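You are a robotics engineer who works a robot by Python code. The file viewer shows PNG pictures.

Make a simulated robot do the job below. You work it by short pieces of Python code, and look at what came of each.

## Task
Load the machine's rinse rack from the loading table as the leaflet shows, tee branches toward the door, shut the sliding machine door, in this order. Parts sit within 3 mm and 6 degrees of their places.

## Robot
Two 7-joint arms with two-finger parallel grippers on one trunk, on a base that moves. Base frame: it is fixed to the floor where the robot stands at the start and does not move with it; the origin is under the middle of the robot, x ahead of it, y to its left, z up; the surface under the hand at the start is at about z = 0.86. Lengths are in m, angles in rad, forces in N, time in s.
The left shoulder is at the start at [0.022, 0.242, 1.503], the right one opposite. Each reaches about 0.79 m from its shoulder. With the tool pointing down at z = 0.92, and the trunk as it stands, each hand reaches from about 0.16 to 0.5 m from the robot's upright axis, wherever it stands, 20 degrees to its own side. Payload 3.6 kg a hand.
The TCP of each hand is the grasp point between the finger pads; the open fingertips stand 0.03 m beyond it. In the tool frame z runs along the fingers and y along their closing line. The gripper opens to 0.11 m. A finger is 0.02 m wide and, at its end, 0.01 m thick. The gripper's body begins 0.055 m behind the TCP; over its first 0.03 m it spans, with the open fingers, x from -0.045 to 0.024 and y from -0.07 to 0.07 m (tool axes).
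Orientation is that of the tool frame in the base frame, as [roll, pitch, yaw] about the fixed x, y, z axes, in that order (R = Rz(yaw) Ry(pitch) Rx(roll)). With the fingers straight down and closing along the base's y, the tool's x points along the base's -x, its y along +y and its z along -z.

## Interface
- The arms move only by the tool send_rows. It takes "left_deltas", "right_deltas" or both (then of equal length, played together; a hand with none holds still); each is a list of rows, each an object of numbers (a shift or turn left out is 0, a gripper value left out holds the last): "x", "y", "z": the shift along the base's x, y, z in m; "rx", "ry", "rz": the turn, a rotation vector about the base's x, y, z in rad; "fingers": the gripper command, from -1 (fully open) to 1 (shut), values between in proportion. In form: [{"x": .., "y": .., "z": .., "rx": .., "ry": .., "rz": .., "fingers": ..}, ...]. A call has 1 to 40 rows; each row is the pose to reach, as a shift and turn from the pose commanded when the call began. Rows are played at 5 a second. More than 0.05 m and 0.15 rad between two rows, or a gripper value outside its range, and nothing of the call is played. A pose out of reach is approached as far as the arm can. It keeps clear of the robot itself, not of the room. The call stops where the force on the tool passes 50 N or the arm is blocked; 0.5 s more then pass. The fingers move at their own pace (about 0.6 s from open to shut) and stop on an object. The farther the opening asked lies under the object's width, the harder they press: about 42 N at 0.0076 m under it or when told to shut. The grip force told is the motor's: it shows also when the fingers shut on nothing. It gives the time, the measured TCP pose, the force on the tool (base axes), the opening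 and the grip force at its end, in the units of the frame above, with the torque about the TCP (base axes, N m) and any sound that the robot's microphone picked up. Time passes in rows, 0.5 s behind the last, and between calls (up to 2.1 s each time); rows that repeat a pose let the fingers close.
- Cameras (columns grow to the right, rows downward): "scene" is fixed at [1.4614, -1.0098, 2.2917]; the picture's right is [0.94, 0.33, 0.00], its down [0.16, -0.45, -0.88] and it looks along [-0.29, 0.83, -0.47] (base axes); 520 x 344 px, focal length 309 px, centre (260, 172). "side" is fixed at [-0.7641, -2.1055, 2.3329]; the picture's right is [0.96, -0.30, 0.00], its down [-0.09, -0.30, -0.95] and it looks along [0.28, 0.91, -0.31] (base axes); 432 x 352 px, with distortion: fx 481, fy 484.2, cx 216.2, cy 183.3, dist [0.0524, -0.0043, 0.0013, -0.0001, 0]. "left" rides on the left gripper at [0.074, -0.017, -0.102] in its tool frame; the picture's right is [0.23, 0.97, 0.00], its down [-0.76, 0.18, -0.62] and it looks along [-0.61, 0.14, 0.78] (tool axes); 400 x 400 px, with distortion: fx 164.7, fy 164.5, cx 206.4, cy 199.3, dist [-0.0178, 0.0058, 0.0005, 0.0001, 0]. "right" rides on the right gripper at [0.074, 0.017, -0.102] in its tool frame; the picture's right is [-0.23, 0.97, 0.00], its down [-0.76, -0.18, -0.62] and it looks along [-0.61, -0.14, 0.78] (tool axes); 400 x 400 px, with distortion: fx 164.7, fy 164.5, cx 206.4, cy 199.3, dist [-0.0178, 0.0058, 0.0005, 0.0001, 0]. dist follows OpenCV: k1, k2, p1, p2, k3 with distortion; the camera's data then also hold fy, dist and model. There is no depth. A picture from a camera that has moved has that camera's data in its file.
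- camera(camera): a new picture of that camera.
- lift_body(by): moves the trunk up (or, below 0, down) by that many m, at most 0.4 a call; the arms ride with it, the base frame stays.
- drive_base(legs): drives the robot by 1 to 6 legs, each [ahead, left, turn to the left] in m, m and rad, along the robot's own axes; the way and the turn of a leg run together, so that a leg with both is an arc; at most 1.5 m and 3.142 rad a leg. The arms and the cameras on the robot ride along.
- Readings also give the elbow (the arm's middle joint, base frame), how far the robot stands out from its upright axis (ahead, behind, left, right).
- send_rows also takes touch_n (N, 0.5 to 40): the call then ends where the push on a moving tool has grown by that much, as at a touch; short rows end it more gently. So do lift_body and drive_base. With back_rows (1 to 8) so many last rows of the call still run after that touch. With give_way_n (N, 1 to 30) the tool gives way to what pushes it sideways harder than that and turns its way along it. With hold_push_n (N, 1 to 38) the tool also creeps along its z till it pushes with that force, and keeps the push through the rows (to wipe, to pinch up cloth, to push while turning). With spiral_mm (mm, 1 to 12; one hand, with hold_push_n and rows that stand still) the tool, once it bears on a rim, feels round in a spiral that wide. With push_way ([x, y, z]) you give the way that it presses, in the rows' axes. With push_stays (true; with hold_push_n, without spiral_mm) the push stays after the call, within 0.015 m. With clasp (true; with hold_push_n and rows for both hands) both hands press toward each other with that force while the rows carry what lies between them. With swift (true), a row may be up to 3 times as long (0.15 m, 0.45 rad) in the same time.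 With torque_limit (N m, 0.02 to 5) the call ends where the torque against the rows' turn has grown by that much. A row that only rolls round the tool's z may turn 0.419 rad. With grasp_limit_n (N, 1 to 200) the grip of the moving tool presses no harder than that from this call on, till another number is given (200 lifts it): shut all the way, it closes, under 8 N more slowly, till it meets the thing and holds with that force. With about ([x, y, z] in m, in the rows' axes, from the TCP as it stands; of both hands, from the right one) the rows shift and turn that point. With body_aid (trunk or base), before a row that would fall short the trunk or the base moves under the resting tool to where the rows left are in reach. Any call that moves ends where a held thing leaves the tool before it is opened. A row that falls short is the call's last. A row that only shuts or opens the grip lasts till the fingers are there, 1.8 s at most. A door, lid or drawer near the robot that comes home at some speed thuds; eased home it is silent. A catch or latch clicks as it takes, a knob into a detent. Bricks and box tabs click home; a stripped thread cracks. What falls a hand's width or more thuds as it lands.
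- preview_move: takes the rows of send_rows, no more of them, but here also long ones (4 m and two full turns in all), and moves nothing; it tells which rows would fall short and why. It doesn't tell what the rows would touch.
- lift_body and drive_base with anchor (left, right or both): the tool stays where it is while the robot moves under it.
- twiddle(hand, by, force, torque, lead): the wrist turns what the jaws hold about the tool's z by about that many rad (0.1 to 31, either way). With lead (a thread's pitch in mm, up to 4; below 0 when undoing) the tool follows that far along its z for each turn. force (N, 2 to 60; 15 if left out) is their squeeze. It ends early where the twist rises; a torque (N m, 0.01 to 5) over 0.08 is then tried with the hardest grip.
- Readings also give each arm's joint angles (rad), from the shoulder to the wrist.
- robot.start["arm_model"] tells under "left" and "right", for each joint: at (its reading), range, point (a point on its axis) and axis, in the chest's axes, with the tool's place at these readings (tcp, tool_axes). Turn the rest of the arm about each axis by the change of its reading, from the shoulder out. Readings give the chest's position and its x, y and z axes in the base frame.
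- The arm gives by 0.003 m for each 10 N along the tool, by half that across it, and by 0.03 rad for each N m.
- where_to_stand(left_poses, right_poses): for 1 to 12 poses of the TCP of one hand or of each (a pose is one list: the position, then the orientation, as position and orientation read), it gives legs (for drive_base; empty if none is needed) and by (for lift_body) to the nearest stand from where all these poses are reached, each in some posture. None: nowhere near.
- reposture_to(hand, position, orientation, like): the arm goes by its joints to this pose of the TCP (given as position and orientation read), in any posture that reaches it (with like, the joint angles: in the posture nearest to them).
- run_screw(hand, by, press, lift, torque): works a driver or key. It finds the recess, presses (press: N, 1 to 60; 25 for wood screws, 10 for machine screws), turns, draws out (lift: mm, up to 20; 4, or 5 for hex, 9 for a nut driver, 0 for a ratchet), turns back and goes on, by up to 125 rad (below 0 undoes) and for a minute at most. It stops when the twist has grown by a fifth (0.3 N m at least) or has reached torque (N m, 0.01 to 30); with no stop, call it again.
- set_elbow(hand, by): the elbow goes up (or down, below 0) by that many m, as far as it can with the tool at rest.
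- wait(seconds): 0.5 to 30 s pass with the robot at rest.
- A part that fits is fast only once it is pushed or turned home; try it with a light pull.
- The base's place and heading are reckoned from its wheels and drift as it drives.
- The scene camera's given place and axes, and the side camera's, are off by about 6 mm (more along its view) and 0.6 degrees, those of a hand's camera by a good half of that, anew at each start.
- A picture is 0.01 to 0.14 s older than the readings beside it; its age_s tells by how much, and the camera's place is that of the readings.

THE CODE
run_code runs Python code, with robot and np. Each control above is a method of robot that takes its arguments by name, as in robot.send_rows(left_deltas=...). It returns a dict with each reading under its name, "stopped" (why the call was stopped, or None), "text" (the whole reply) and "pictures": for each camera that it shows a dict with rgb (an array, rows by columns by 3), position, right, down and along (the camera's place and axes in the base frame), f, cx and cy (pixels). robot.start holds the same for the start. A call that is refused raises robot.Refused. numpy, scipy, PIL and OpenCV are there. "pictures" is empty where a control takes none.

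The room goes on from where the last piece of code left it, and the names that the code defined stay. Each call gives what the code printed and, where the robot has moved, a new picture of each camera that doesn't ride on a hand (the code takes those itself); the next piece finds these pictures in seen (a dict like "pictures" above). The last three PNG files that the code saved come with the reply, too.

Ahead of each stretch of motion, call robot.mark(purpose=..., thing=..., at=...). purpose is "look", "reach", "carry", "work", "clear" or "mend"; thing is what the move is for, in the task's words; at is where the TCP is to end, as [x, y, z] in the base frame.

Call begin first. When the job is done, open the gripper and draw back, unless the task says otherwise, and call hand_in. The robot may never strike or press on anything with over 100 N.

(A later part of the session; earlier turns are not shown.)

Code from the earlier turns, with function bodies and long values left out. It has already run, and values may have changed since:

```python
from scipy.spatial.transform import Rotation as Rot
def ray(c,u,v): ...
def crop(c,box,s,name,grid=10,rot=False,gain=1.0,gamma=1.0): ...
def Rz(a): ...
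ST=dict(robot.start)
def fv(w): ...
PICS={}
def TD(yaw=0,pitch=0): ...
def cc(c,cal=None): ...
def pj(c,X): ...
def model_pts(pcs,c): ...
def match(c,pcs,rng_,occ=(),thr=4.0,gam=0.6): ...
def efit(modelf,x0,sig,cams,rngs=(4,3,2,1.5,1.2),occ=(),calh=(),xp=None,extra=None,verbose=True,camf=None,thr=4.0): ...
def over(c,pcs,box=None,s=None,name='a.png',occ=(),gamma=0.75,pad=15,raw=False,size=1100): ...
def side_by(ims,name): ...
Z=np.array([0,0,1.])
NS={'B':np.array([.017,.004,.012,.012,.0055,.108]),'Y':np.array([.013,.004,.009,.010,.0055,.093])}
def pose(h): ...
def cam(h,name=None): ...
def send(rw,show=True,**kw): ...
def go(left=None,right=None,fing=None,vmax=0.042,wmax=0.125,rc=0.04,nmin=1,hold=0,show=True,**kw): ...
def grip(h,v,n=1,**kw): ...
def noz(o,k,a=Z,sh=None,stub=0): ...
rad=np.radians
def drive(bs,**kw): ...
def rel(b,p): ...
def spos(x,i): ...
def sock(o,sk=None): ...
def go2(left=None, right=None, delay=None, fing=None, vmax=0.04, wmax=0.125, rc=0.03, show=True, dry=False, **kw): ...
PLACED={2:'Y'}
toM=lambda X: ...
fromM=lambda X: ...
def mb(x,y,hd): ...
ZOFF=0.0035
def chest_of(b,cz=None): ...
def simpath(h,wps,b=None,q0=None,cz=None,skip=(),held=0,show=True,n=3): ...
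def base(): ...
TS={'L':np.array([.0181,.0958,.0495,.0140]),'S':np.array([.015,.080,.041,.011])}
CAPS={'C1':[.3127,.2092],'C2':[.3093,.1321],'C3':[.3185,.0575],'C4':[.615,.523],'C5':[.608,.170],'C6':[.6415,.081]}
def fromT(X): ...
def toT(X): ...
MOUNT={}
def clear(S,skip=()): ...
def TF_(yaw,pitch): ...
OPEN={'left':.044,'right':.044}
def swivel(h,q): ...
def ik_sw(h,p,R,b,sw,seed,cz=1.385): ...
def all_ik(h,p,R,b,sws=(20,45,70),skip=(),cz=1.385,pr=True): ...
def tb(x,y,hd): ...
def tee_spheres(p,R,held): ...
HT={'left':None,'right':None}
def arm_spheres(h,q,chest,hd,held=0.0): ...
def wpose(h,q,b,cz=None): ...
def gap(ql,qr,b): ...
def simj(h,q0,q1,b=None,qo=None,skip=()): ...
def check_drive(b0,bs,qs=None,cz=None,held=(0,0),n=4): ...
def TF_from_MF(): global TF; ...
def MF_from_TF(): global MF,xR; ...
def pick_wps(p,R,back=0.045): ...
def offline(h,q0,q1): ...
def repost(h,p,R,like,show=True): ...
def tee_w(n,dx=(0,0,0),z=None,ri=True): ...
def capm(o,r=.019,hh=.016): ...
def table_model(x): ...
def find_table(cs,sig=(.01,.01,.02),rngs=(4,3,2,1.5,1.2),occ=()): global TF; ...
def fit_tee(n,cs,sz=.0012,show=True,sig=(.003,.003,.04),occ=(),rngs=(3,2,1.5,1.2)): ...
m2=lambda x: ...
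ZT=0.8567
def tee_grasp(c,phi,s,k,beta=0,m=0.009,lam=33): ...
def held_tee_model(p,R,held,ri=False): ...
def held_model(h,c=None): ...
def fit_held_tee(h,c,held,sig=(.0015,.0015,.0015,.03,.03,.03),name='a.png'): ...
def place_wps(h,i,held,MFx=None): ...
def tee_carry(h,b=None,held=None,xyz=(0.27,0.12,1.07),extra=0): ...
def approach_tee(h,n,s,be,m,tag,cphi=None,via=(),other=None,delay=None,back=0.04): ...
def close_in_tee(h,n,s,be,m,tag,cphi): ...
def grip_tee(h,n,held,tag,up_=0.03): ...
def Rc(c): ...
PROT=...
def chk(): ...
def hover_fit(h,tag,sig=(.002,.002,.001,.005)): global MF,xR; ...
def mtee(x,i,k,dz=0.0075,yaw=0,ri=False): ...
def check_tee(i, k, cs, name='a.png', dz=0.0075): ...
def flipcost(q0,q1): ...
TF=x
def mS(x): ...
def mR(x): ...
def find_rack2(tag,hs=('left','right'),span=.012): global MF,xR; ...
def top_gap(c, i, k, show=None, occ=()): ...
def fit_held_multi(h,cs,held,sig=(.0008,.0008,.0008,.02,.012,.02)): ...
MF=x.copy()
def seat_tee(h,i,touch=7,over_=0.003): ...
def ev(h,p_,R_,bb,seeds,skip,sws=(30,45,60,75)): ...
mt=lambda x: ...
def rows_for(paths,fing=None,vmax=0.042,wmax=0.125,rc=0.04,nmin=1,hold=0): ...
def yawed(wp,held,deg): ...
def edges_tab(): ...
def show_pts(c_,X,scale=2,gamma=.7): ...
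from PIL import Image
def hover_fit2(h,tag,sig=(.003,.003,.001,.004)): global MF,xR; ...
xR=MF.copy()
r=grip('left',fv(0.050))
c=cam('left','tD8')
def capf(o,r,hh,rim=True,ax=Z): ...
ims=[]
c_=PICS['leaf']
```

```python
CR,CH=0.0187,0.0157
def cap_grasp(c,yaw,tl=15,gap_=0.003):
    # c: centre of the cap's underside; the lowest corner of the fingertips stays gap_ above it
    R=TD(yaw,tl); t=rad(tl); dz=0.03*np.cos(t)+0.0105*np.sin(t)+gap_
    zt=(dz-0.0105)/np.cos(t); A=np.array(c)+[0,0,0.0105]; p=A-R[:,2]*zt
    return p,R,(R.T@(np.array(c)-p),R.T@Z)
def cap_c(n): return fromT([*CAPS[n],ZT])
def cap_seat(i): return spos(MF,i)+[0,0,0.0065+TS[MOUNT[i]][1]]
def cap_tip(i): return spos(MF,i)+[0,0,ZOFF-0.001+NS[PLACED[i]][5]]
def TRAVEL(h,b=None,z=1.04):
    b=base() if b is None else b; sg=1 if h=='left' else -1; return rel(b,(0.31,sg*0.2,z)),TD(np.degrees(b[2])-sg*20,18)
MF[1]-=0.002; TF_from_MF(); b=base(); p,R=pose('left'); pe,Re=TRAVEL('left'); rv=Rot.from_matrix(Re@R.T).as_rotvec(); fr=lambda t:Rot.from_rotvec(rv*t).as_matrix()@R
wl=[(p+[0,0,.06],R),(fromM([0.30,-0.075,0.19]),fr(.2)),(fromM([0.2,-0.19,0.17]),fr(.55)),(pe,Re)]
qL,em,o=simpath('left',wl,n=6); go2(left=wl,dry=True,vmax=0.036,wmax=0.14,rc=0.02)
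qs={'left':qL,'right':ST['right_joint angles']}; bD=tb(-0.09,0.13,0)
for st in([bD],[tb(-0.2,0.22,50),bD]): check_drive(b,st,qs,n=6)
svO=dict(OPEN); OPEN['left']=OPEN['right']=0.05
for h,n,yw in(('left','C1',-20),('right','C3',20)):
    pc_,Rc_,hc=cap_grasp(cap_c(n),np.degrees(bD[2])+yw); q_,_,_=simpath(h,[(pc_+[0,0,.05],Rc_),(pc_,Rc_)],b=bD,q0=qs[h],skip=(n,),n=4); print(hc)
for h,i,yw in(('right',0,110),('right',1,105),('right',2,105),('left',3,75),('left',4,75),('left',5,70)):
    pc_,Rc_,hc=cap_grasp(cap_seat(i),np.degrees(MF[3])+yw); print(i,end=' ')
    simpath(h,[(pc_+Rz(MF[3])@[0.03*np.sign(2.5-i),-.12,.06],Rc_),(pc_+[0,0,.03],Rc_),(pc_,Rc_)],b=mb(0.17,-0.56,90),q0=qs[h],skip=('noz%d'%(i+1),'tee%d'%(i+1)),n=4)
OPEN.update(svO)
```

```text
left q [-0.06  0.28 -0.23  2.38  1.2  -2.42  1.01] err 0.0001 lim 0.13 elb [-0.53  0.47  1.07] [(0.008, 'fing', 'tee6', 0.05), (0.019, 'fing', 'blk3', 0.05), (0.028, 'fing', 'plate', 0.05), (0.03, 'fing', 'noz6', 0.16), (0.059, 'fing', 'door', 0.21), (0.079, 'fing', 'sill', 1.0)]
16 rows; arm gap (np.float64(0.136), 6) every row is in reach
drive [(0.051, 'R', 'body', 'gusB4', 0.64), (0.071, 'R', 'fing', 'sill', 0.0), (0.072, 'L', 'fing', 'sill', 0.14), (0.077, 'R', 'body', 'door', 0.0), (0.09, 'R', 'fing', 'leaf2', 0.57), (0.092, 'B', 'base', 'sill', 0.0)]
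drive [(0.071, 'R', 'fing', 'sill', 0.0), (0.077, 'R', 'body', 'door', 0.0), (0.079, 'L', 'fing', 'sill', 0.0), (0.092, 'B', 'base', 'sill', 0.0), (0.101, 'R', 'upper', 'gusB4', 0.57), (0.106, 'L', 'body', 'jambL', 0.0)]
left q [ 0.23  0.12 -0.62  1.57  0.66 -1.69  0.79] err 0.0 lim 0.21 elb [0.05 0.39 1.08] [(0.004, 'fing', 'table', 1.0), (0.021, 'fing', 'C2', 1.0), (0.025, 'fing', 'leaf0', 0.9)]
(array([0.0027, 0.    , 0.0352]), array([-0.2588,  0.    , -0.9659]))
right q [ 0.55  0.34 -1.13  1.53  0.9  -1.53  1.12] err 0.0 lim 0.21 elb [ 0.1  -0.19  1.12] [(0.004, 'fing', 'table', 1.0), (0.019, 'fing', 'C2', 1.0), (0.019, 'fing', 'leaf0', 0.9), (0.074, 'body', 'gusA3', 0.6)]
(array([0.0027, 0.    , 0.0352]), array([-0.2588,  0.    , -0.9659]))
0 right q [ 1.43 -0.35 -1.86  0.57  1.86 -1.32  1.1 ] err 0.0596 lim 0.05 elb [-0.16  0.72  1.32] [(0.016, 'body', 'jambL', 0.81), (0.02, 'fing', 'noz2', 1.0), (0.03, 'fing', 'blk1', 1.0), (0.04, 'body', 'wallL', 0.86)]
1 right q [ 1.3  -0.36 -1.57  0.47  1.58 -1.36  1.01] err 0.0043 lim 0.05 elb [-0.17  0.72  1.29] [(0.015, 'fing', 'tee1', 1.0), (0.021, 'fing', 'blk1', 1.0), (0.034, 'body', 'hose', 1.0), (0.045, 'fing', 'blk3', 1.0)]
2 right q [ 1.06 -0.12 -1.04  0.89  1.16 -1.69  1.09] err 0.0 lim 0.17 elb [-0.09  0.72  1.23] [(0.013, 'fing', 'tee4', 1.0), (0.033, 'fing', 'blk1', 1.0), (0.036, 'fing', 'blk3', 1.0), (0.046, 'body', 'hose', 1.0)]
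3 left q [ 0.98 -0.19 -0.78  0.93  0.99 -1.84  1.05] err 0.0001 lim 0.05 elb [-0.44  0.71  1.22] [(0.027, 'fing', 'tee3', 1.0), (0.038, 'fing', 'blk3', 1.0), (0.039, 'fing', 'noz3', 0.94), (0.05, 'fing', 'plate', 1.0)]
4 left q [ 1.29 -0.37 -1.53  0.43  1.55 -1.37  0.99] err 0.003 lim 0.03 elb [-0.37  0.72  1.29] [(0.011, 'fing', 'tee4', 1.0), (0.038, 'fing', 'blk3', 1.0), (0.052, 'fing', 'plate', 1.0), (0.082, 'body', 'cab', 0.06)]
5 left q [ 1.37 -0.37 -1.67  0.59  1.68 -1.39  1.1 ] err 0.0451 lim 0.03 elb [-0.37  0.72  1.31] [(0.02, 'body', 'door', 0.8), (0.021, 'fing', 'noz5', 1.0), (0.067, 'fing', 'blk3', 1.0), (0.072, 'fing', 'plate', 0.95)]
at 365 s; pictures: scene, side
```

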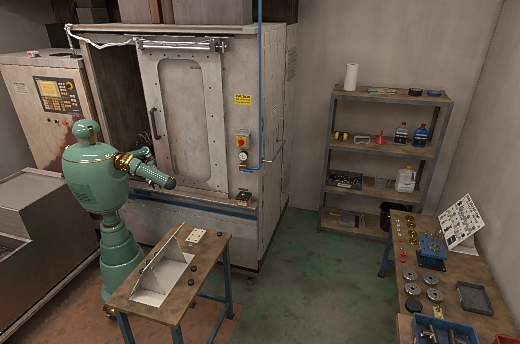

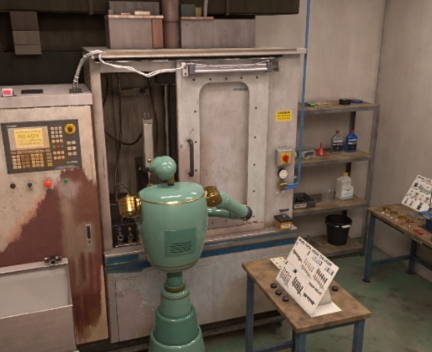

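```python
go2(left=wl,vmax=0.036,wmax=0.14,rc=0.02)
st=[tb(-0.2,0.22,50),bD]
check_drive(base(),st,{h:ST[h+'_joint angles'] for h in('left','right')},n=5)
robot.mark(purpose='reach',thing='caps',at=list(cap_c('C1')+[0,0,.035]))
r=drive(st)
cl,cr=cam('left','cAl'),cam('right','cAr')
def mcaps(x,ns): return sum([capf(Rz(x[2])@np.r_[CAPS[n],ZT]+np.r_[x[:2],0],CR,CH) for n in ns],[])
side_by([crop(c_,(0,0,400,400),1.9,None,gamma=.7) for c_ in(cl,cr)],'b.png')
side_by([over(c_,mcaps(TF,('C1','C2','C3')),name=None,size=750,gamma=.7) for c_ in (cl,cr)],'a.png')
```

```text
t 368.8 stopped: None base [-0.2138, 0.4258, 1.55] chest z 1.38 out [0.345, 0.321, 0.407, 0.566]
  left [-0.4059  0.7498  1.0376] [-3.138  0.308 -1.941] F [0.2, -0.1, -0.8] open 0.0502 0.1 q [-0.04  0.35 -0.28  2.37  1.2  -2.36  1.04] elb [-0.55  0.48  1.08]
  right [0.0129 0.7369 1.0284] [-3.14   0.348 -1.238] F [-0.4, -0.5, -0.3] open 0.0421 0.0 q [ 0.38  1.02 -0.94  2.37  1.09 -1.64  1.3 ] elb [0.28 0.53 1.21]
  >> left joints allow a turn about the tool's z of: [4.363, -1.222]
drive [(0.071, 'R', 'fing', 'sill', 0.0), (0.076, 'L', 'fing', 'sill', 0.0), (0.078, 'R', 'body', 'door', 0.0), (0.092, 'B', 'base', 'sill', 0.0), (0.101, 'R', 'upper', 'gusB4', 0.57)]
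t 373.4 stopped: None base [-0.0738, 0.1384, -0.002] chest z 1.3789 out [0.345, 0.295, 0.407, 0.565]
  left [0.243  0.3429 1.0372] [-3.14   0.308  2.793] F [0.8, 0.0, -0.3] open 0.0502 0.0 q [-0.04  0.35 -0.28  2.37  1.2  -2.36  1.04] elb [-0.04  0.48  1.08]
  right [ 0.241  -0.0776  1.0276] [-3.141  0.348 -2.788] F [0.8, -0.2, 0.4] open 0.0421 0.0 q [ 0.38  1.02 -0.94  2.37  1.09 -1.64  1.3 ] elb [ 0.04 -0.35  1.21]
at 373 s; pictures: scene, side, b.png, a.png
```

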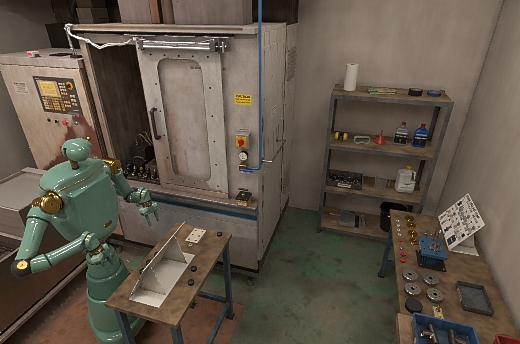

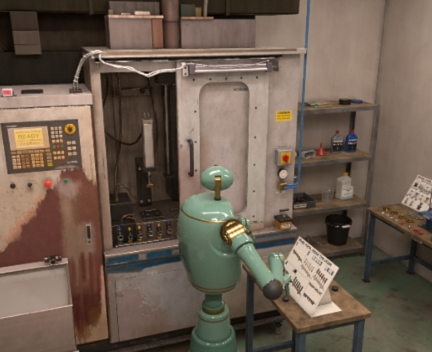

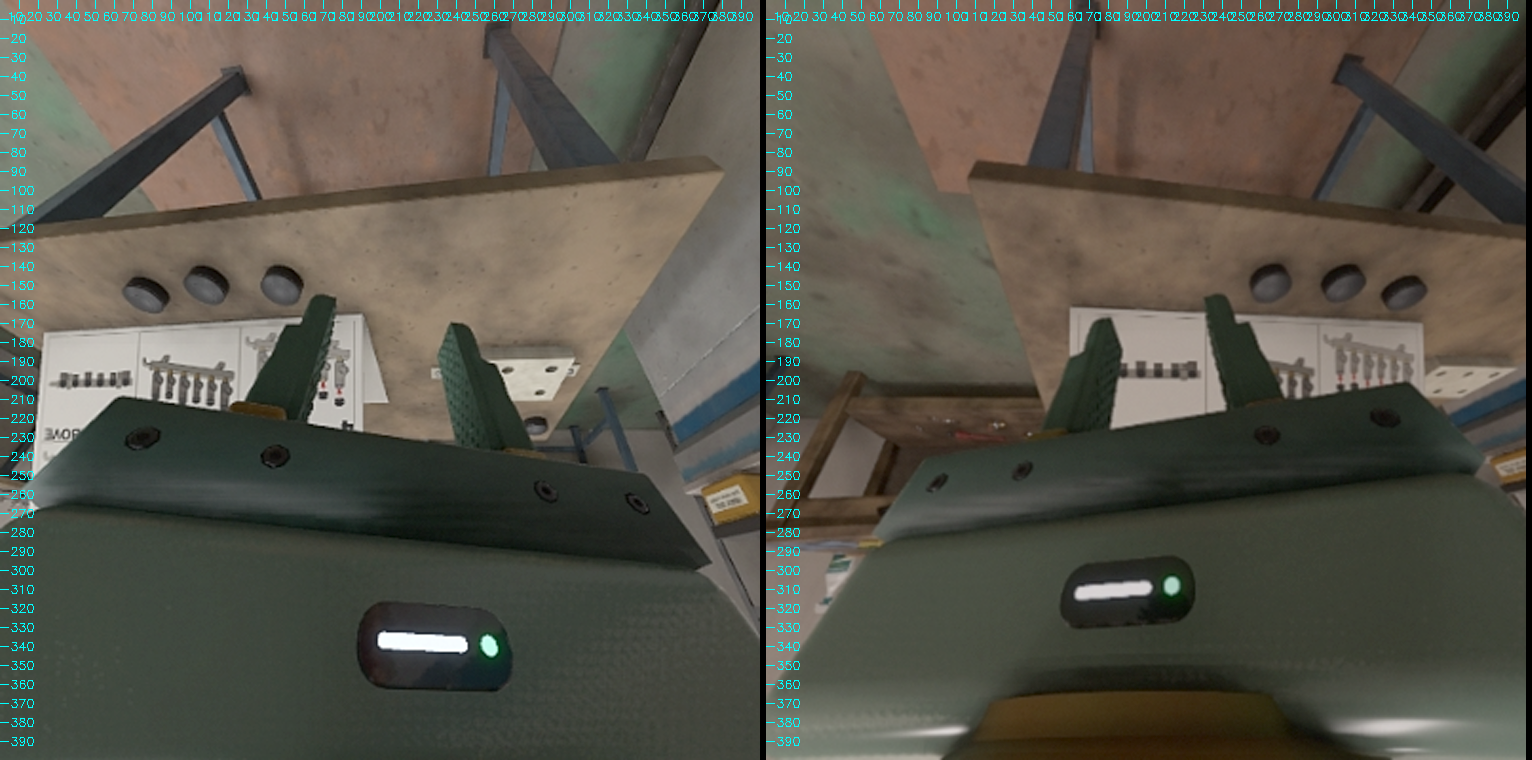

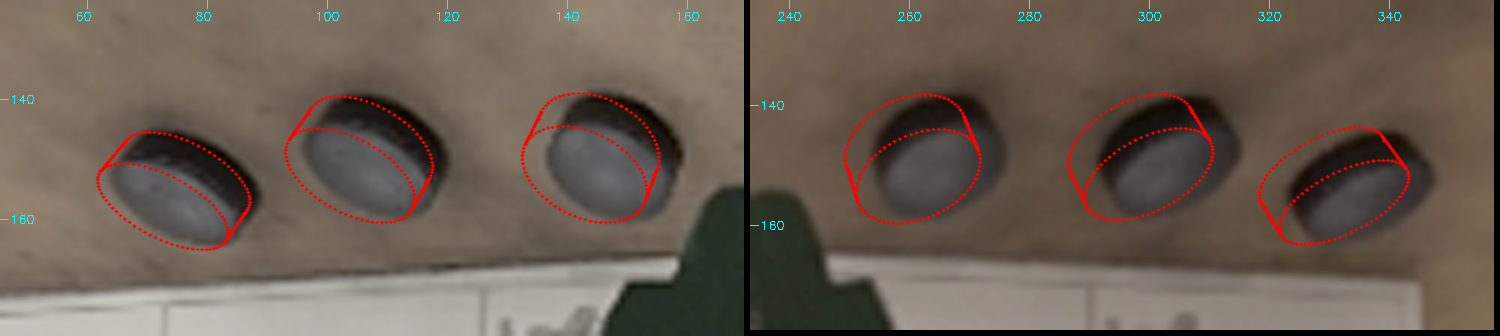

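```python
def fit_cap(n,cs,show=True,sz=.0008,sig=.003,rngs=(3,2,1.5,1.2),occ=()):
    c_=cap_c(n); m_=lambda x:capf(x,CR,CH)
    x,sd=efit(m_,c_+[0,0,.0003],[sig,sig,sz],cs,rngs=rngs,occ=occ); print(n,x,'moved mm',((x-c_)*1000).round(1),'sd',(sd*1000).round(2))
    CAPS[n]=list(toT([x[0],x[1],0])[:2]); return x,[over(c2,m_(x),name=None,size=500,gamma=.6,pad=15) for c2 in cs] if show else None
x,sd=efit(lambda x:mcaps(x,('C1','C2','C3')),TF+[0,.006,0],(.01,.01,.01),[cl,cr],rngs=(4,3,2,1.5,1.2)); print(x,(x-TF)*1000); TF=x; MF_from_TF()
x1,i1=fit_cap('C1',[cl]); x3,i3=fit_cap('C3',[cr]); x2,i2=fit_cap('C2',[cl,cr]); side_by(i1+i3,'a.png')
TL=20; hd=np.degrees(base()[2]); svO=dict(OPEN); OPEN['left']=OPEN['right']=0.05
G={'left':cap_grasp(x1*[1,1,0]+[0,0,ZT],hd-25,TL),'right':cap_grasp(x3*[1,1,0]+[0,0,ZT],hd+25,TL)}
W={h:[(G[h][0]+[-0.012,0,.075],G[h][1]),(G[h][0]+[0,0,.032],G[h][1])] for h in G}
for h,n in(('left','C1'),('right','C3')): simpath(h,W[h]+[G[h][:2]],skip=(n,),n=5)
go2(left=W['left']+[G['left'][:2]],right=W['right']+[G['right'][:2]],dry=True,vmax=0.03,fing={'left':fv(.05),'right':fv(.05)})
OPEN.update(svO)
```

```text
fit n,med px [(193, 0.56), (206, 0.32)]
[ 0.0101  0.0142 -0.0418] [-2.729  11.5294 -9.3636]
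fit n,med px [(31, 0.12)]
C1 [0.3326 0.2096 0.8571] moved mm [ 1.3 -0.6  0.4] sd [0.58 0.6  0.77]
fit n,med px [(47, 0.2)]
C3 [0.3317 0.0584 0.8568] moved mm [ 1.  -0.   0.1] sd [0.61 0.56 0.76]
fit n,med px [(80, 0.18), (79, 0.21)]
C2 [0.3244 0.1331 0.8582] moved mm [-0.3 -0.2  1.5] sd [0.13 0.15 0.2 ]
left q [ 0.22  0.18 -0.7   1.62  0.63 -1.56  0.73] err 0.0 lim 0.21 elb [0.04 0.42 1.08] [(0.004, 'fing', 'table', 1.0), (0.021, 'fing', 'C2', 1.0), (0.022, 'fing', 'leaf0', 1.0), (0.083, 'body', 'gusB3', 0.6)]
right q [ 0.5   0.43 -1.13  1.64  0.81 -1.42  1.04] err 0.0 lim 0.2 elb [ 0.1  -0.21  1.12] [(0.004, 'fing', 'table', 1.0), (0.014, 'fing', 'leaf0', 1.0), (0.019, 'fing', 'C2', 1.0), (0.08, 'body', 'gusA4', 0.5)]
10 rows; arm gap (np.float64(0.041), 7) every row is in reach
at 373 s; pictures: scene, side, a.png
```

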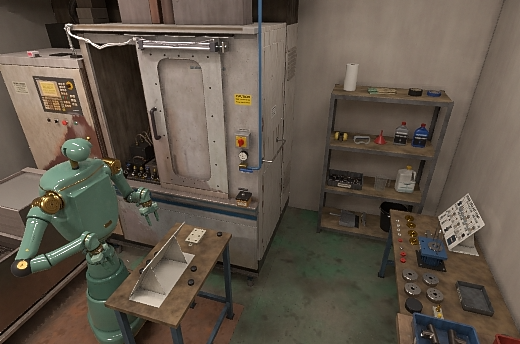

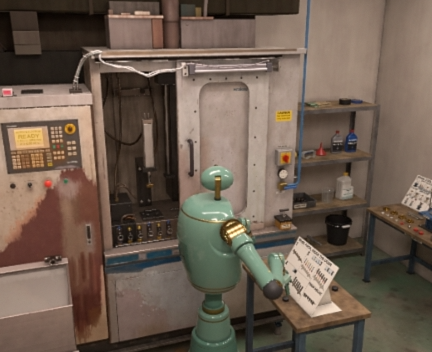

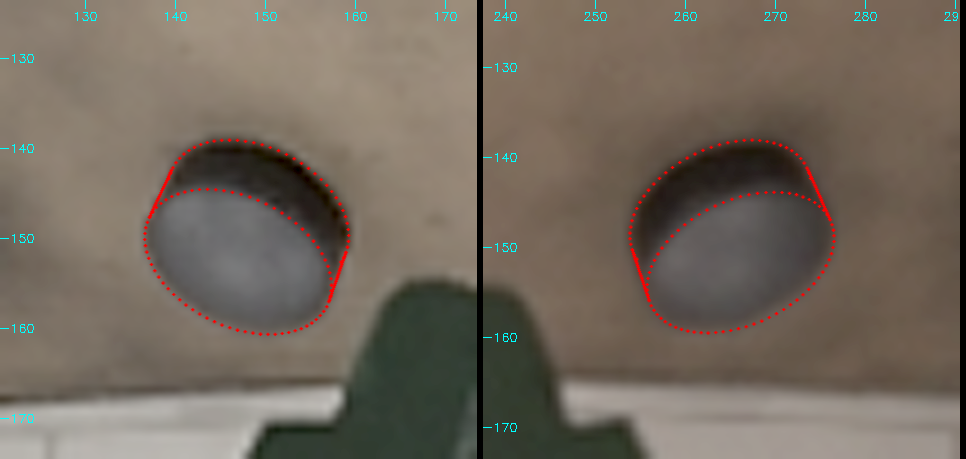

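```python
robot.mark(purpose='reach',thing='caps',at=list(G['left'][0]))
go(left=W['left'],right=W['right'],fing={'left':fv(.05),'right':fv(.05)},vmax=0.03,rc=0.02); OPEN['left']=OPEN['right']=.05
x1,i1=fit_cap('C1',[cam('left','cA1l')],sz=.0012); x3,i3=fit_cap('C3',[cam('right','cA1r')],sz=.0012); side_by(i1+i3,'a.png')
```

```text
t 375.6 stopped: None base [-0.0739, 0.1385, -0.001] chest z 1.3789 out [0.43, 0.295, 0.343, 0.429]
  left [0.3259 0.2135 0.9246] [3.138 0.349 2.703] F [0.6, 0.5, -0.8] open 0.0502 0.0 q [ 0.22  0.17 -0.67  1.72  0.68 -1.7   0.77] elb [0.04 0.42 1.08]
  right [0.3242 0.0542 0.9259] [ 3.139  0.35  -2.706] F [-0.9, -0.4, -0.1] open 0.0503 0.1 q [ 0.51  0.46 -1.1   1.75  0.87 -1.52  1.09] elb [ 0.1  -0.22  1.13]
  >> left joints allow a turn about the tool's z of: [5.061, -0.873] | right joints allow a turn about the tool's z of: [2.443, -5.061]
fit n,med px [(78, 0.16)]
C1 [0.3318 0.2104 0.8567] moved mm [-0.7  0.8  0. ] sd [0.32 0.12 0.43]
fit n,med px [(79, 0.16)]
C3 [0.3312 0.0587 0.8569] moved mm [-0.5  0.3  0.2] sd [0.37 0.13 0.52]
at 376 s; pictures: scene, side, a.png
```

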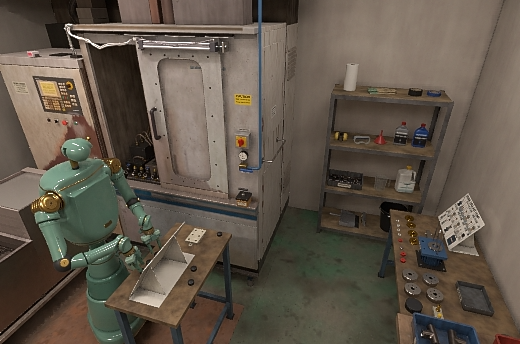

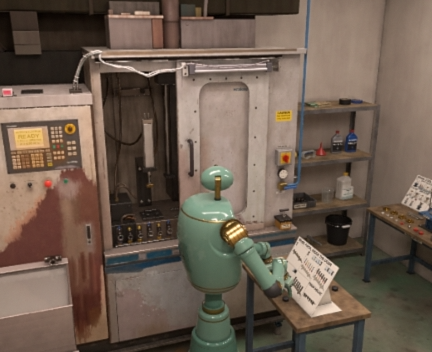

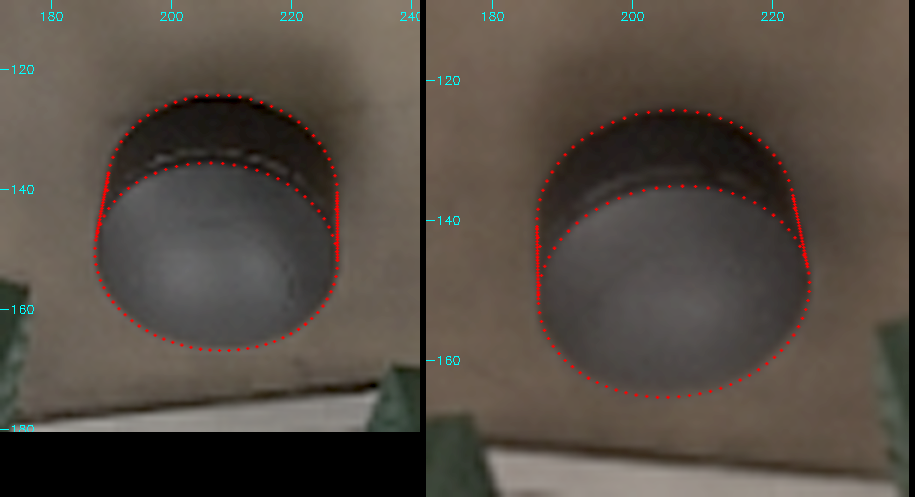

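```python
HCAP={'left':None,'right':None}; CAPPED=set()
_held_model0=held_model
def held_model(h,c=None):
    if HCAP[h] is not None:
        p,R=c['tcp'] if c else pose(h); return capf(p+R@HCAP[h][0],CR,CH,ax=R@HCAP[h][1])
    return _held_model0(h,c)
PROT['held_model']=held_model
def fit_held_cap(h,cs,prior,sig=(.001,.0005,.0007,.02)):
    o,a=prior
    def hh(x):
        Q=Rot.from_rotvec([0,x[3],0]).as_matrix(); piv=o+a*.01; return piv+x[:3]+Q@(o-piv),Q@a
    def m_(x,i):
        p,R=cs[i]['tcp']; o2,a2=hh(x); return capf(p+R@o2,CR,CH,ax=R@a2)
    x,sd=efit(m_,np.zeros(4),sig,cs,rngs=(2.5,2,1.5,1.2)); print(h,'cap in hand',(hh(x)[0]*1000).round(1),'shift',(x[:3]*1000).round(1),'tilt',round(np.degrees(x[3]),1),'sd',(sd*1000).round(1))
    return hh(x),over(cs[-1],m_(x,len(cs)-1),name=None,size=500,gamma=.6,pad=15)
def take_caps(J,tag,TL=20):
    # J: hand -> (name, centre, yaw)
    G={h:cap_grasp(c_,yw,TL,0.0027) for h,(n,c_,yw) in J.items()}
    r=go(**{h:[(G[h][0]+[0,0,.018],G[h][1]),G[h][:2]] for h in G},vmax=0.008,rc=0.004,touch_n=5)
    assert not r['stopped']
    pr={}
    for h,(n,c_,yw) in J.items():
        x,_=fit_cap(n,[cam(h,tag+h[0]+'0')],show=False,sz=.0008,sig=.0015); p,R=pose(h); pr[h]=(R.T@(x-p),R.T@Z); print(h,'cap in tool',(pr[h][0]*1000).round(1),'planned',(G[h][2][0]*1000).round(1))
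        assert np.linalg.norm(pr[h][0]-G[h][2][0])<0.0035
    r=send({h+'_deltas':[dict(fingers=1)] for h in J},show=False); print({h:(r[h+'_opening'],r[h+'_grip_force'],r[h+'_ft_force']) for h in J})
    cg={h:cam(h,tag+h[0]+'g') for h in J}
    robot.mark(purpose='carry',thing='cap' if len(J)==1 else 'caps',at=list(pose(list(J)[0])[0]+[0,0,.03]))
    r=go(**{h:[(pose(h)[0]+[0,0,.03],pose(h)[1])] for h in J},vmax=0.02); ims=[]
    for h,(n,c_,yw) in J.items():
        OPEN[h]=r[h+'_opening']; CAPS.pop(n); HCAP[h],im=fit_held_cap(h,[cg[h],cam(h,tag+h[0]+'h')],(pr[h][0]*[1,0,1],pr[h][1])); ims.append(im)
    side_by(ims,'a.png')
take_caps({'left':('C1',x1,hd-25),'right':('C3',x3,hd+25)},'cA2')
```

```text
t 377.6 stopped: None base [-0.0739, 0.1385, -0.001] chest z 1.3789 out [0.429, 0.295, 0.348, 0.423]
  left [0.3245 0.2137 0.893 ] [3.138 0.349 2.703] F [-0.1, -0.5, 0.2] open 0.0502 0.0 q [ 0.22  0.18 -0.7   1.62  0.62 -1.56  0.72] elb [0.04 0.42 1.08]
  right [0.3233 0.0536 0.8931] [ 3.139  0.35  -2.706] F [0.5, -0.2, 0.5] open 0.0503 0.1 q [ 0.49  0.44 -1.12  1.64  0.8  -1.4   1.03] elb [ 0.1  -0.21  1.12]
  >> left joints allow a turn about the tool's z of: [4.887, -0.873] | right joints allow a turn about the tool's z of: [2.618, -4.887]
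fit n,med px [(76, 0.16)]
C1 [0.3322 0.2101 0.857 ] moved mm [ 0.4 -0.3  0.3] sd [0.33 0.14 0.34]
left cap in tool [ 3.5  0.1 35.7] planned [ 3.6  0.  35.4]
fit n,med px [(71, 0.21)]
C3 [0.3321 0.0583 0.8569] moved mm [ 0.9 -0.4  0.2] sd [0.39 0.19 0.42]
right cap in tool [ 2.9 -0.3 36.1] planned [ 3.6 -0.  35.4]
{'left': (0.0368, 41.5, [0.5, 0.2, 1.9]), 'right': (0.0367, 42.0, [-0.8, -0.8, 1.4])}
t 380.2 stopped: None base [-0.0739, 0.1385, -0.001] chest z 1.3789 out [0.426, 0.295, 0.344, 0.427]
  left [0.3227 0.2142 0.9229] [-3.139  0.353  2.705] F [-0.3, -0.4, 0.0] open 0.0368 41.9 q [ 0.21  0.17 -0.66  1.72  0.68 -1.69  0.76] elb [0.04 0.42 1.07]
  right [0.3229 0.0533 0.9232] [-3.138  0.352 -2.703] F [0.8, 0.1, -0.9] open 0.0367 41.7 q [ 0.5   0.46 -1.1   1.74  0.86 -1.53  1.08] elb [ 0.11 -0.21  1.12]
  >> left joints allow a turn about the tool's z of: [5.061, -0.873] | right joints allow a turn about the tool's z of: [2.443, -5.061]
fit n,med px [(36, 0.13), (37, 0.05)]
left cap in hand [ 4.1  0.  35.8] shift [0.5 0.  0.2] tilt 0.7 sd [0.2 0.1 0.4 6.1]
fit n,med px [(35, 0.13), (35, 0.09)]
right cap in hand [ 3.  -0.6 36. ] shift [-0.1 -0.6 -0. ] tilt 0.7 sd [0.3 0.1 0.5 6.7]
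at 380 s; pictures: scene, side, a.png
```

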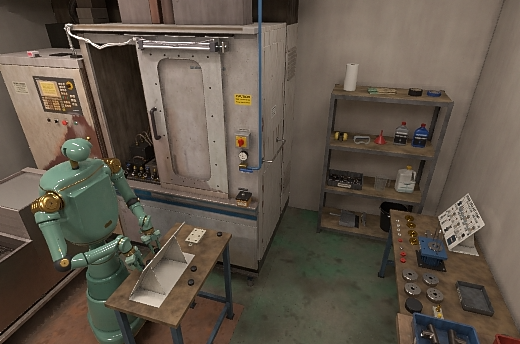

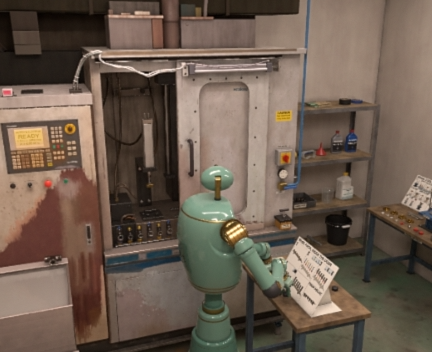

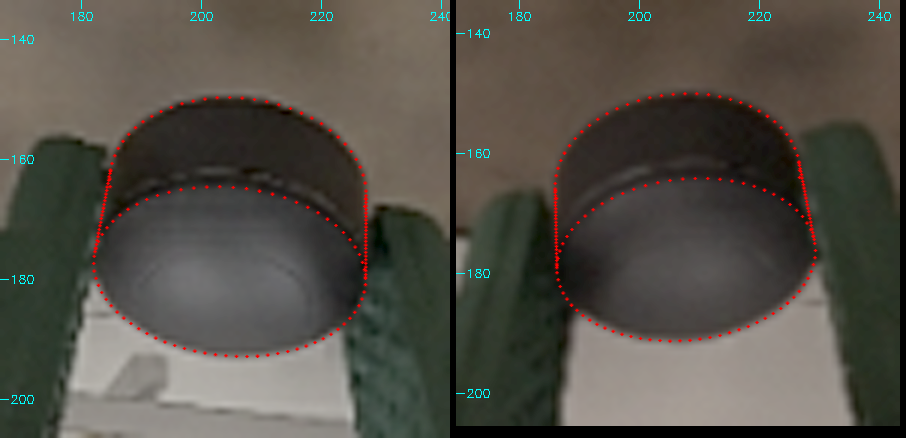

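```python
def cap_place(h,i,yaw,dz=0):
    o,a=HCAP[h]; R0_=TD(yaw+np.degrees(MF[3]),20); v=R0_@a; ax=np.cross(v,Z); R=Rot.from_rotvec(ax/max(np.linalg.norm(ax),1e-9)*np.arcsin(np.linalg.norm(ax))).as_matrix()@R0_
    return cap_seat(i)+[0,0,dz]-R@o,R
def CTRAV(h,b=None,z=1.07,x=0.31,y=0.17):
    b=base() if b is None else b; sg=1 if h=='left' else -1; return rel(b,(x,sg*y,z)),TD(np.degrees(b[2])-sg*22,20)
b=base(); Wt={h:[(pose(h)[0]+[-0.015,0,.06],pose(h)[1]),CTRAV(h)] for h in('left','right')}
qs={h:simpath(h,Wt[h],n=2)[0] for h in Wt}; go2(**Wt,dry=True)
for bx,by in((0.26,-0.545),(0.285,-0.545)):
    bM=mb(bx,by,90); print(bx,by); check_drive(b,[tb(-0.2,0.22,50),bM],qs,n=5)
    for h,i,yw in(('right',3,108),('left',5,72)):
        t,R=cap_place(h,i,yw)
        simpath(h,[(t+Rz(MF[3])@[-0.05 if i==5 else 0.02,-.10,.07],R),(t+[0,0,.025],R),(t,R)],b=bM,q0=qs[h],skip=('noz%d'%(i+1),'tee%d'%(i+1)),n=5)
```

```text
left q [-0.01  0.15 -0.27  2.44  1.31 -2.68  1.16] err 0.0 lim 0.08 elb [-0.02  0.42  1.07] [(0.042, 'fing', 'leaf0', 0.11), (0.054, 'fing', 'C2', 0.11)]
right q [ 0.5   0.82 -0.93  2.44  1.32 -2.02  1.51] err 0.0 lim 0.08 elb [ 0.08 -0.31  1.18] [(0.036, 'fing', 'leaf0', 0.11), (0.052, 'fing', 'C2', 0.11)]
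8 rows; arm gap (np.float64(0.041), 0) every row is in reach
0.26 -0.545
drive [(0.068, 'R', 'body', 'door', 2.0), (0.088, 'R', 'upper', 'gusB4', 1.36), (0.09, 'B', 'base', 'sill', 2.0), (0.109, 'L', 'fing', 'sill', 2.0), (0.109, 'R', 'fing', 'sill', 2.0)]
right q [ 1.   -0.08 -1.05  1.11  1.09 -1.73  1.17] err 0.0 lim 0.12 elb [0.01 0.74 1.21] [(0.02, 'body', 'door', 0.27), (0.032, 'fing', 'tee5', 1.0), (0.041, 'fing', 'blk3', 1.0), (0.044, 'fing', 'noz5', 0.93), (0.051, 'fing', 'plate', 1.0)]
left q [ 0.94 -0.22 -0.87  1.    0.91 -1.75  1.08] err 0.0 lim 0.05 elb [-0.33  0.73  1.21] [(0.023, 'wrist', 'door', 1.0), (0.032, 'fing', 'tee5', 1.0), (0.04, 'fing', 'blk3', 1.0), (0.043, 'fing', 'noz5', 0.93), (0.05, 'fing', 'plate', 1.0)]
0.285 -0.545
drive [(0.068, 'R', 'body', 'door', 2.0), (0.081, 'R', 'upper', 'gusB4', 1.36), (0.09, 'B', 'base', 'sill', 2.0), (0.109, 'L', 'fing', 'sill', 2.0), (0.109, 'R', 'fing', 'sill', 2.0)]
right q [ 1.03 -0.16 -1.07  1.    1.07 -1.68  1.16] err 0.0 lim 0.12 elb [0.01 0.74 1.23] [(0.013, 'body', 'door', 0.31), (0.032, 'fing', 'tee5', 1.0), (0.041, 'fing', 'blk3', 1.0), (0.044, 'fing', 'noz5', 0.94), (0.051, 'fing', 'plate', 1.0)]
left q [ 0.9  -0.16 -0.83  1.1   0.92 -1.81  1.08] err 0.0 lim 0.05 elb [-0.32  0.72  1.19] [(0.023, 'wrist', 'door', 1.0), (0.032, 'fing', 'tee5', 1.0), (0.04, 'fing', 'blk3', 1.0), (0.042, 'fing', 'noz5', 0.93), (0.05, 'fing', 'plate', 1.0)]
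at 380 s; pictures: scene, side
```

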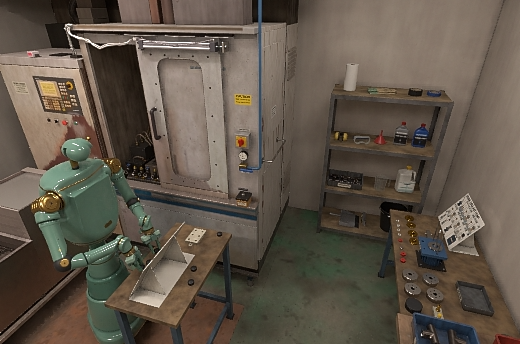

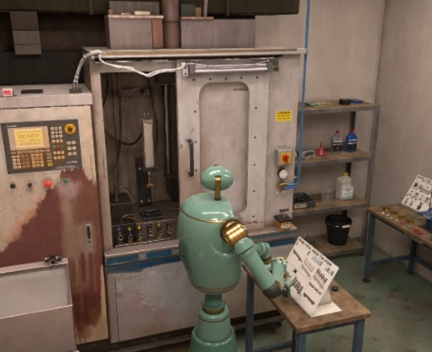

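```python
Wt={h:[(pose(h)[0]+[-0.012,0,.055],pose(h)[1]),CTRAV(h,z=1.055,x=0.315,y=0.16)] for h in('left','right')}
go(**Wt,vmax=0.035,rc=0.03)
bM=mb(0.24,-0.555,90); st=[tb(-0.2,0.22,50),bM]; check_drive(base(),st,{h:ST[h+'_joint angles'] for h in('left','right')},n=4)
robot.mark(purpose='carry',thing='caps',at=list(cap_place('right',3,108)[0]))
r=drive(st)
cl,cr=cam('left','cA3l'),cam('right','cA3r')
X=np.vstack([np.linspace(fromM([-0.13,-0.18,0.0]),fromM([1.27,-0.18,0.0]),100),np.linspace(fromM([.398,-0.125,0.0]),fromM([.398,-0.125,0.3]),20)]+[np.linspace(spos(MF,i_),spos(MF,i_)+[0,0,.1],6) for i_ in range(6)])
Image.fromarray(np.hstack([show_pts(cl,X),show_pts(cr,X)])).save('a.png')
```

```text
t 382.2 stopped: None base [-0.0739, 0.1385, -0.001] chest z 1.3788 out [0.349, 0.295, 0.356, 0.522]
  left [0.2475 0.3017 1.0564] [3.141 0.34  2.763] F [0.0, -0.1, -1.2] open 0.0368 41.8 q [ 0.    0.2  -0.35  2.38  1.18 -2.51  1.1 ] elb [-0.02  0.44  1.07]
  right [ 0.2485 -0.02    1.0555] [-3.14   0.351 -2.755] F [0.0, 0.3, -0.9] open 0.0367 41.7 q [ 0.49  0.8  -0.97  2.39  1.23 -1.96  1.47] elb [ 0.08 -0.31  1.17]
  >> left joints allow a turn about the tool's z of: [4.538, -0.698] | right joints allow a turn about the tool's z of: [2.094, -4.712]
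drive [(0.073, 'R', 'body', 'door', 2.0), (0.094, 'R', 'upper', 'gusB4', 1.36), (0.095, 'R', 'fing', 'sill', 2.0), (0.096, 'L', 'fing', 'sill', 2.0)]
t 386.8 stopped: None base [-0.2075, 0.4396, 1.539] chest z 1.3798 out [0.348, 0.316, 0.355, 0.523]
  left [-0.3561  0.7653  1.0562] [ 3.138  0.341 -1.983] F [0.7, 0.4, -0.2] open 0.0368 42.1 q [ 0.    0.2  -0.35  2.38  1.18 -2.52  1.1 ] elb [-0.5   0.5   1.07]
  right [-0.0336  0.7548  1.0555] [-3.141  0.352 -1.217] F [1.1, 0.4, -0.1] open 0.0367 42.0 q [ 0.49  0.8  -0.97  2.39  1.23 -1.96  1.47] elb [0.24 0.57 1.17]
at 387 s; pictures: scene, side, a.png
```

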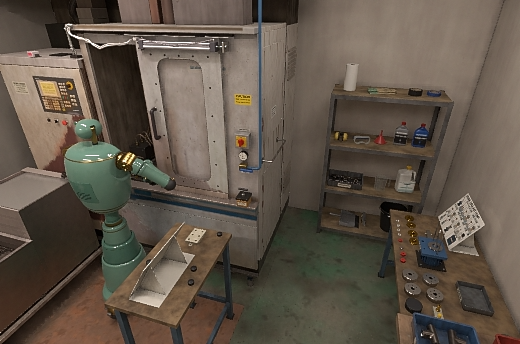

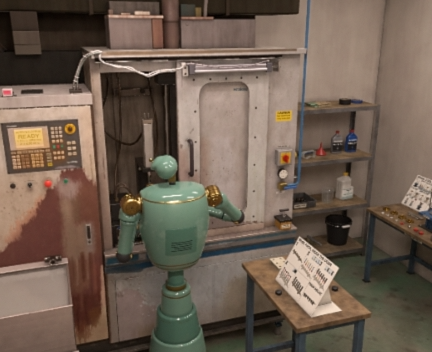

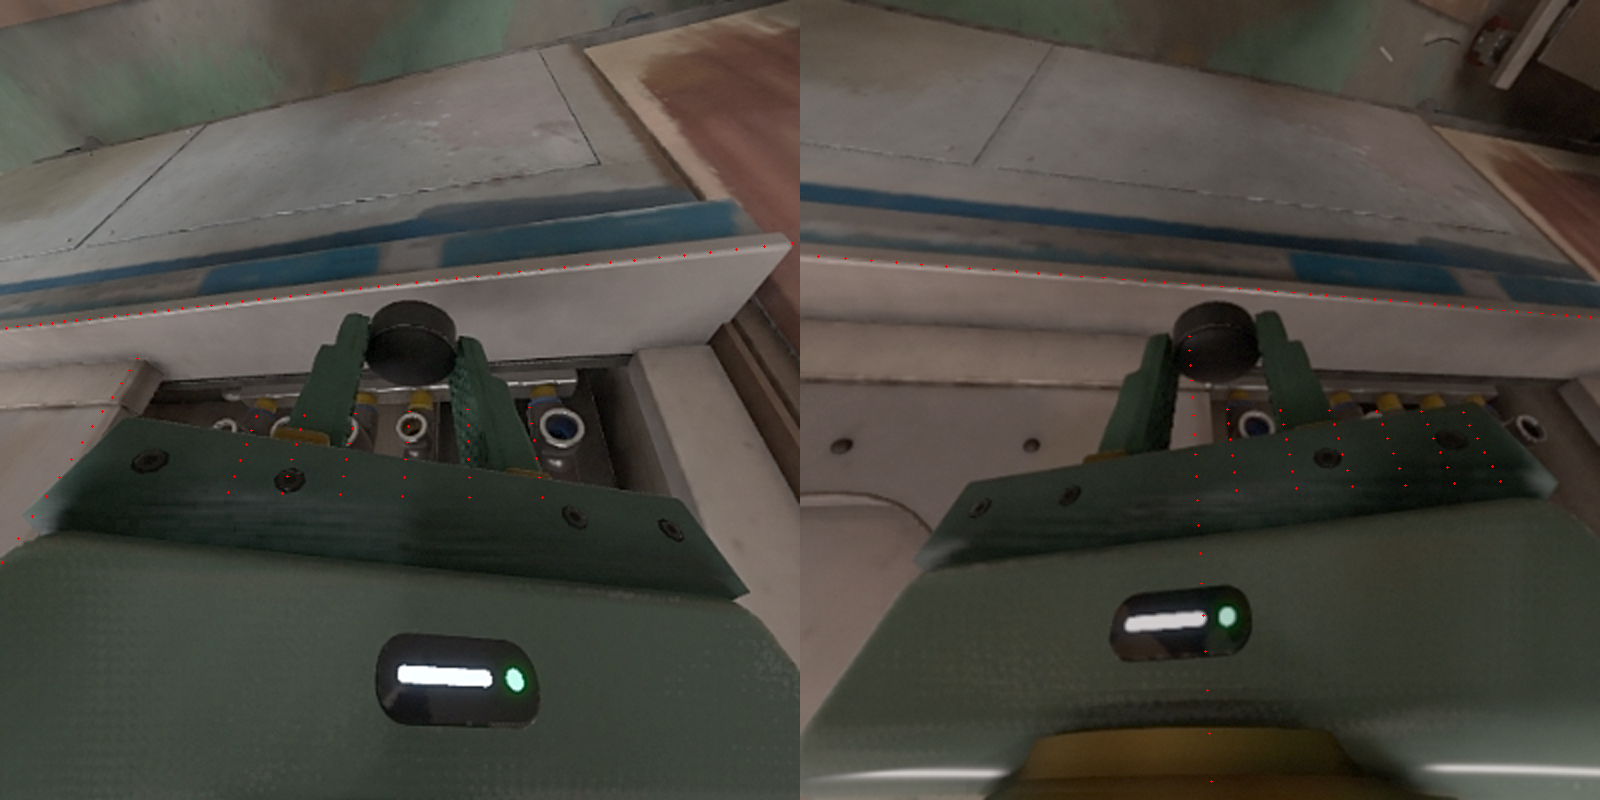

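```python
TDZ=0.0065
def mR(x):
    p=[]
    for i in range(6):
        p+=sock(spos(x,i))+noz(spos(x,i)+[0,0,ZOFF-0.0005],PLACED[i])+mtee(x,i,MOUNT[i],dz=TDZ,ri=True)
        if i in CAPPED: p+=capf(spos(x,i)+[0,0,TDZ+TS[MOUNT[i]][1]],CR,CH)
    return p
def find_rack3(cs,x0=None,span=.008,sig=(.012,.012,.0015,.02),grid=(-1,0,1),rngs=(4,3,2,1.5,1.2)):
    global xR,MF
    occ=held_model('left')+held_model('right'); out=[]; x0=MF if x0 is None else x0
    def score(x):
        s=0
        for c_ in cs:
            c2=cc(c_); idx,m_,n_,w_=match(c2,mR(x),1.2,occ); X,_=model_pts(mR(x),c2)
            if len(idx): e=((pj(c2,X[idx])-m_)*n_).sum(1); s+=(w_*np.exp(-(e/0.7)**2)).sum()
        return s
    for dx in grid:
        for dy in grid:
            x,sd=efit(mR,x0+[dx*span,dy*span,0,0],sig,cs,rngs=rngs,occ=occ,xp=x0,verbose=False); out.append((score(x),x))
    out.sort(key=lambda a:-a[0]); print([(round(s),((x-MF)*1000).round(1)) for s,x in out[:4]])
    xR=out[0][1]; MF=xR.copy(); print('rack',MF,'base',toM(np.r_[base()[:2],0])[:2])
    side_by([over(c_,mR(xR),name=None,size=1500//max(len(cs),1) if len(cs)>1 else 1000,occ=occ,gamma=.6) for c_ in cs],'a.png')
find_rack3([cl,cr],x0=MF+[-0.01,0,0,0])
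t,R=cap_place('right',3,108); w1=[(fromM([0.27,-0.17,0.19]),R),(t+Rz(MF[3])@[0.005,-0.04,0.045],R)]
simpath('right',w1,n=5); go2(right=w1+[(t+[0,0,.02],R),(t,R)],dry=True)
```

```text
[(206, array([-14.1,  -5.8,  -0.4, -10.8])), (206, array([-14.1,  -5.8,  -0.4, -10.8])), (206, array([-14.1,  -5.8,  -0.4, -10.8])), (206, array([-14.1,  -5.7,  -0.4, -10.8]))]
rack [-0.4477  0.9934  0.9258 -0.0265] base [ 0.2554 -0.5421]
right q [ 0.97 -0.01 -1.02  1.43  1.24 -2.03  1.41] err 0.0 lim 0.16 elb [0.02 0.72 1.21] [(0.028, 'fore', 'door', 1.0), (0.051, 'fing', 'noz4', 1.0), (0.069, 'fing', 'tee4', 0.92), (0.097, 'fing', 'plate', 1.0), (0.098, 'fing', 'blk3', 1.0)]
12 rows; arm gap (np.float64(0.072), 6) every row is in reach
at 387 s; pictures: scene, side, a.png
```

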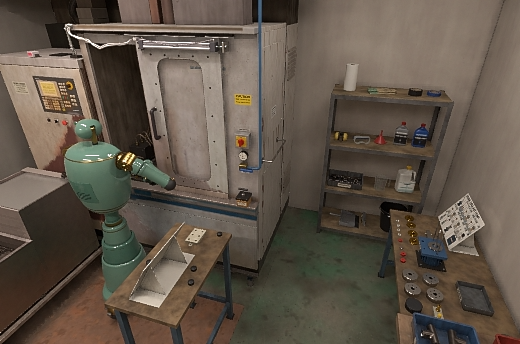

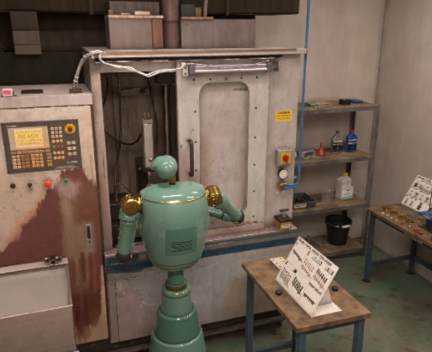

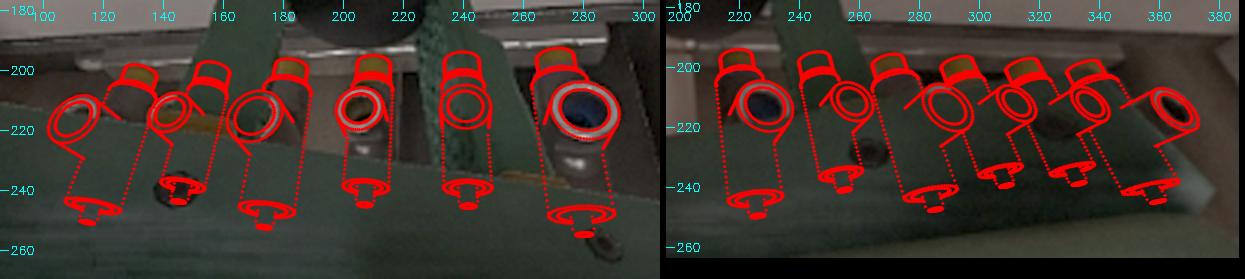

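```python
b=base(); cz=ST['chest position'][2]
for yw in(108,95,85):
    t,R=cap_place('right',3,yw); w1=[(fromM([0.26,-0.17,0.19]),R),(t+Rz(MF[3])@[0.0,-0.04,0.045],R)]
    q_,_,_=simpath('right',w1+[(t+[0,0,.02],R),(t,R)],n=4,skip=('noz4','tee4')); o=[]
    for sw in(40,55,70):
        q2,e,es=ik_sw('right',t+[0,0,.02],R,b,sw,q_,cz); o.append((sw,[c_[0] for c_ in clear(arm_spheres('right',q2,chest_of(b,cz),b[2])) if c_[1]=='door'][0]))
    print('  ',yw,'swivel',round(swivel('right',q_)),o)
```

```text
right q [ 0.99 -0.07 -1.04  1.13  1.09 -1.74  1.17] err 0.0 lim 0.16 elb [-0.    0.73  1.21] [(0.022, 'fore', 'door', 1.0), (0.032, 'fing', 'tee5', 1.0), (0.041, 'fing', 'blk3', 1.0), (0.045, 'fing', 'noz5', 0.93)]
   108 swivel 46 [(40, 0.026), (55, 0.011), (70, -0.001)]
right q [ 1.01 -0.11 -1.08  1.09  1.07 -1.79  1.44] err 0.0 lim 0.15 elb [-0.02  0.73  1.22] [(0.03, 'fore', 'door', 0.93), (0.033, 'fing', 'tee5', 1.0), (0.046, 'fing', 'blk3', 1.0), (0.047, 'fing', 'noz5', 0.93)]
   95 swivel 48 [(40, 0.035), (55, 0.02), (70, 0.009)]
right q [ 1.03 -0.15 -1.1   1.03  1.06 -1.83  1.64] err 0.0 lim 0.16 elb [-0.03  0.73  1.22] [(0.032, 'fing', 'tee3', 1.0), (0.037, 'fore', 'door', 0.93), (0.046, 'fing', 'blk3', 1.0), (0.046, 'fing', 'noz3', 0.93)]
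   85 swivel 48 [(40, 0.044), (55, 0.029), (70, 0.018)]
at 387 s; pictures: none, as the robot has not moved
```

```python
YW=88; t,R=cap_place('right',3,YW); w1=[(fromM([0.255,-0.17,0.19]),R),(t+Rz(MF[3])@[0.0,-0.012,0.036],R)]
robot.mark(purpose='carry',thing='cap',at=list(t))
go(right=w1,vmax=0.033,rc=0.03)
q_=np.array(ST['right_joint angles']); print(swivel('right',q_),clear(arm_spheres('right',q_,chest_of(base(),None),base()[2]))[:3])
c=cam('right','cA4'); find_rack3([c],span=.003,sig=(.004,.004,.0012,.008),rngs=(3,2,1.5,1.2)); crop(c,(120,40,300,220),5,'b.png',gamma=.6);
```

```text
t 390.6 stopped: None base [-0.2074, 0.4394, 1.537] chest z 1.3795 out [0.546, 0.317, 0.354, 0.3]
  left [-0.3566  0.7666  1.0579] [ 3.14   0.341 -1.983] F [0.5, -1.0, 0.2] open 0.0368 41.7 q [ 0.    0.19 -0.34  2.38  1.19 -2.53  1.11] elb [-0.5   0.5   1.07]
  right [-0.2466  0.965   1.0994] [ 3.138  0.367 -1.629] F [0.1, 0.6, -0.7] open 0.0367 41.5 q [ 1.07 -0.1  -1.11  1.19  1.19 -1.97  1.72] elb [-0.01  0.73  1.23]
  >> right joints allow a turn about the tool's z of: [1.396, -4.712]
51.12957062876349 [(0.029, 'door', 'fore'), (0.036, 'noz4', 'fing'), (0.074, 'plate', 'fing')]
[(593, array([-0.2, -2.3,  0.3, 10.3])), (593, array([-0.2, -2.2,  0.3, 10.2])), (592, array([-0.1, -2.3,  0.3, 10.3])), (582, array([-0.1, -2.8,  0.4, 11.2]))]
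rack [-0.4479  0.9911  0.9262 -0.0162] base [ 0.2498 -0.5409]
at 391 s; pictures: scene, side, a.png, b.png
```

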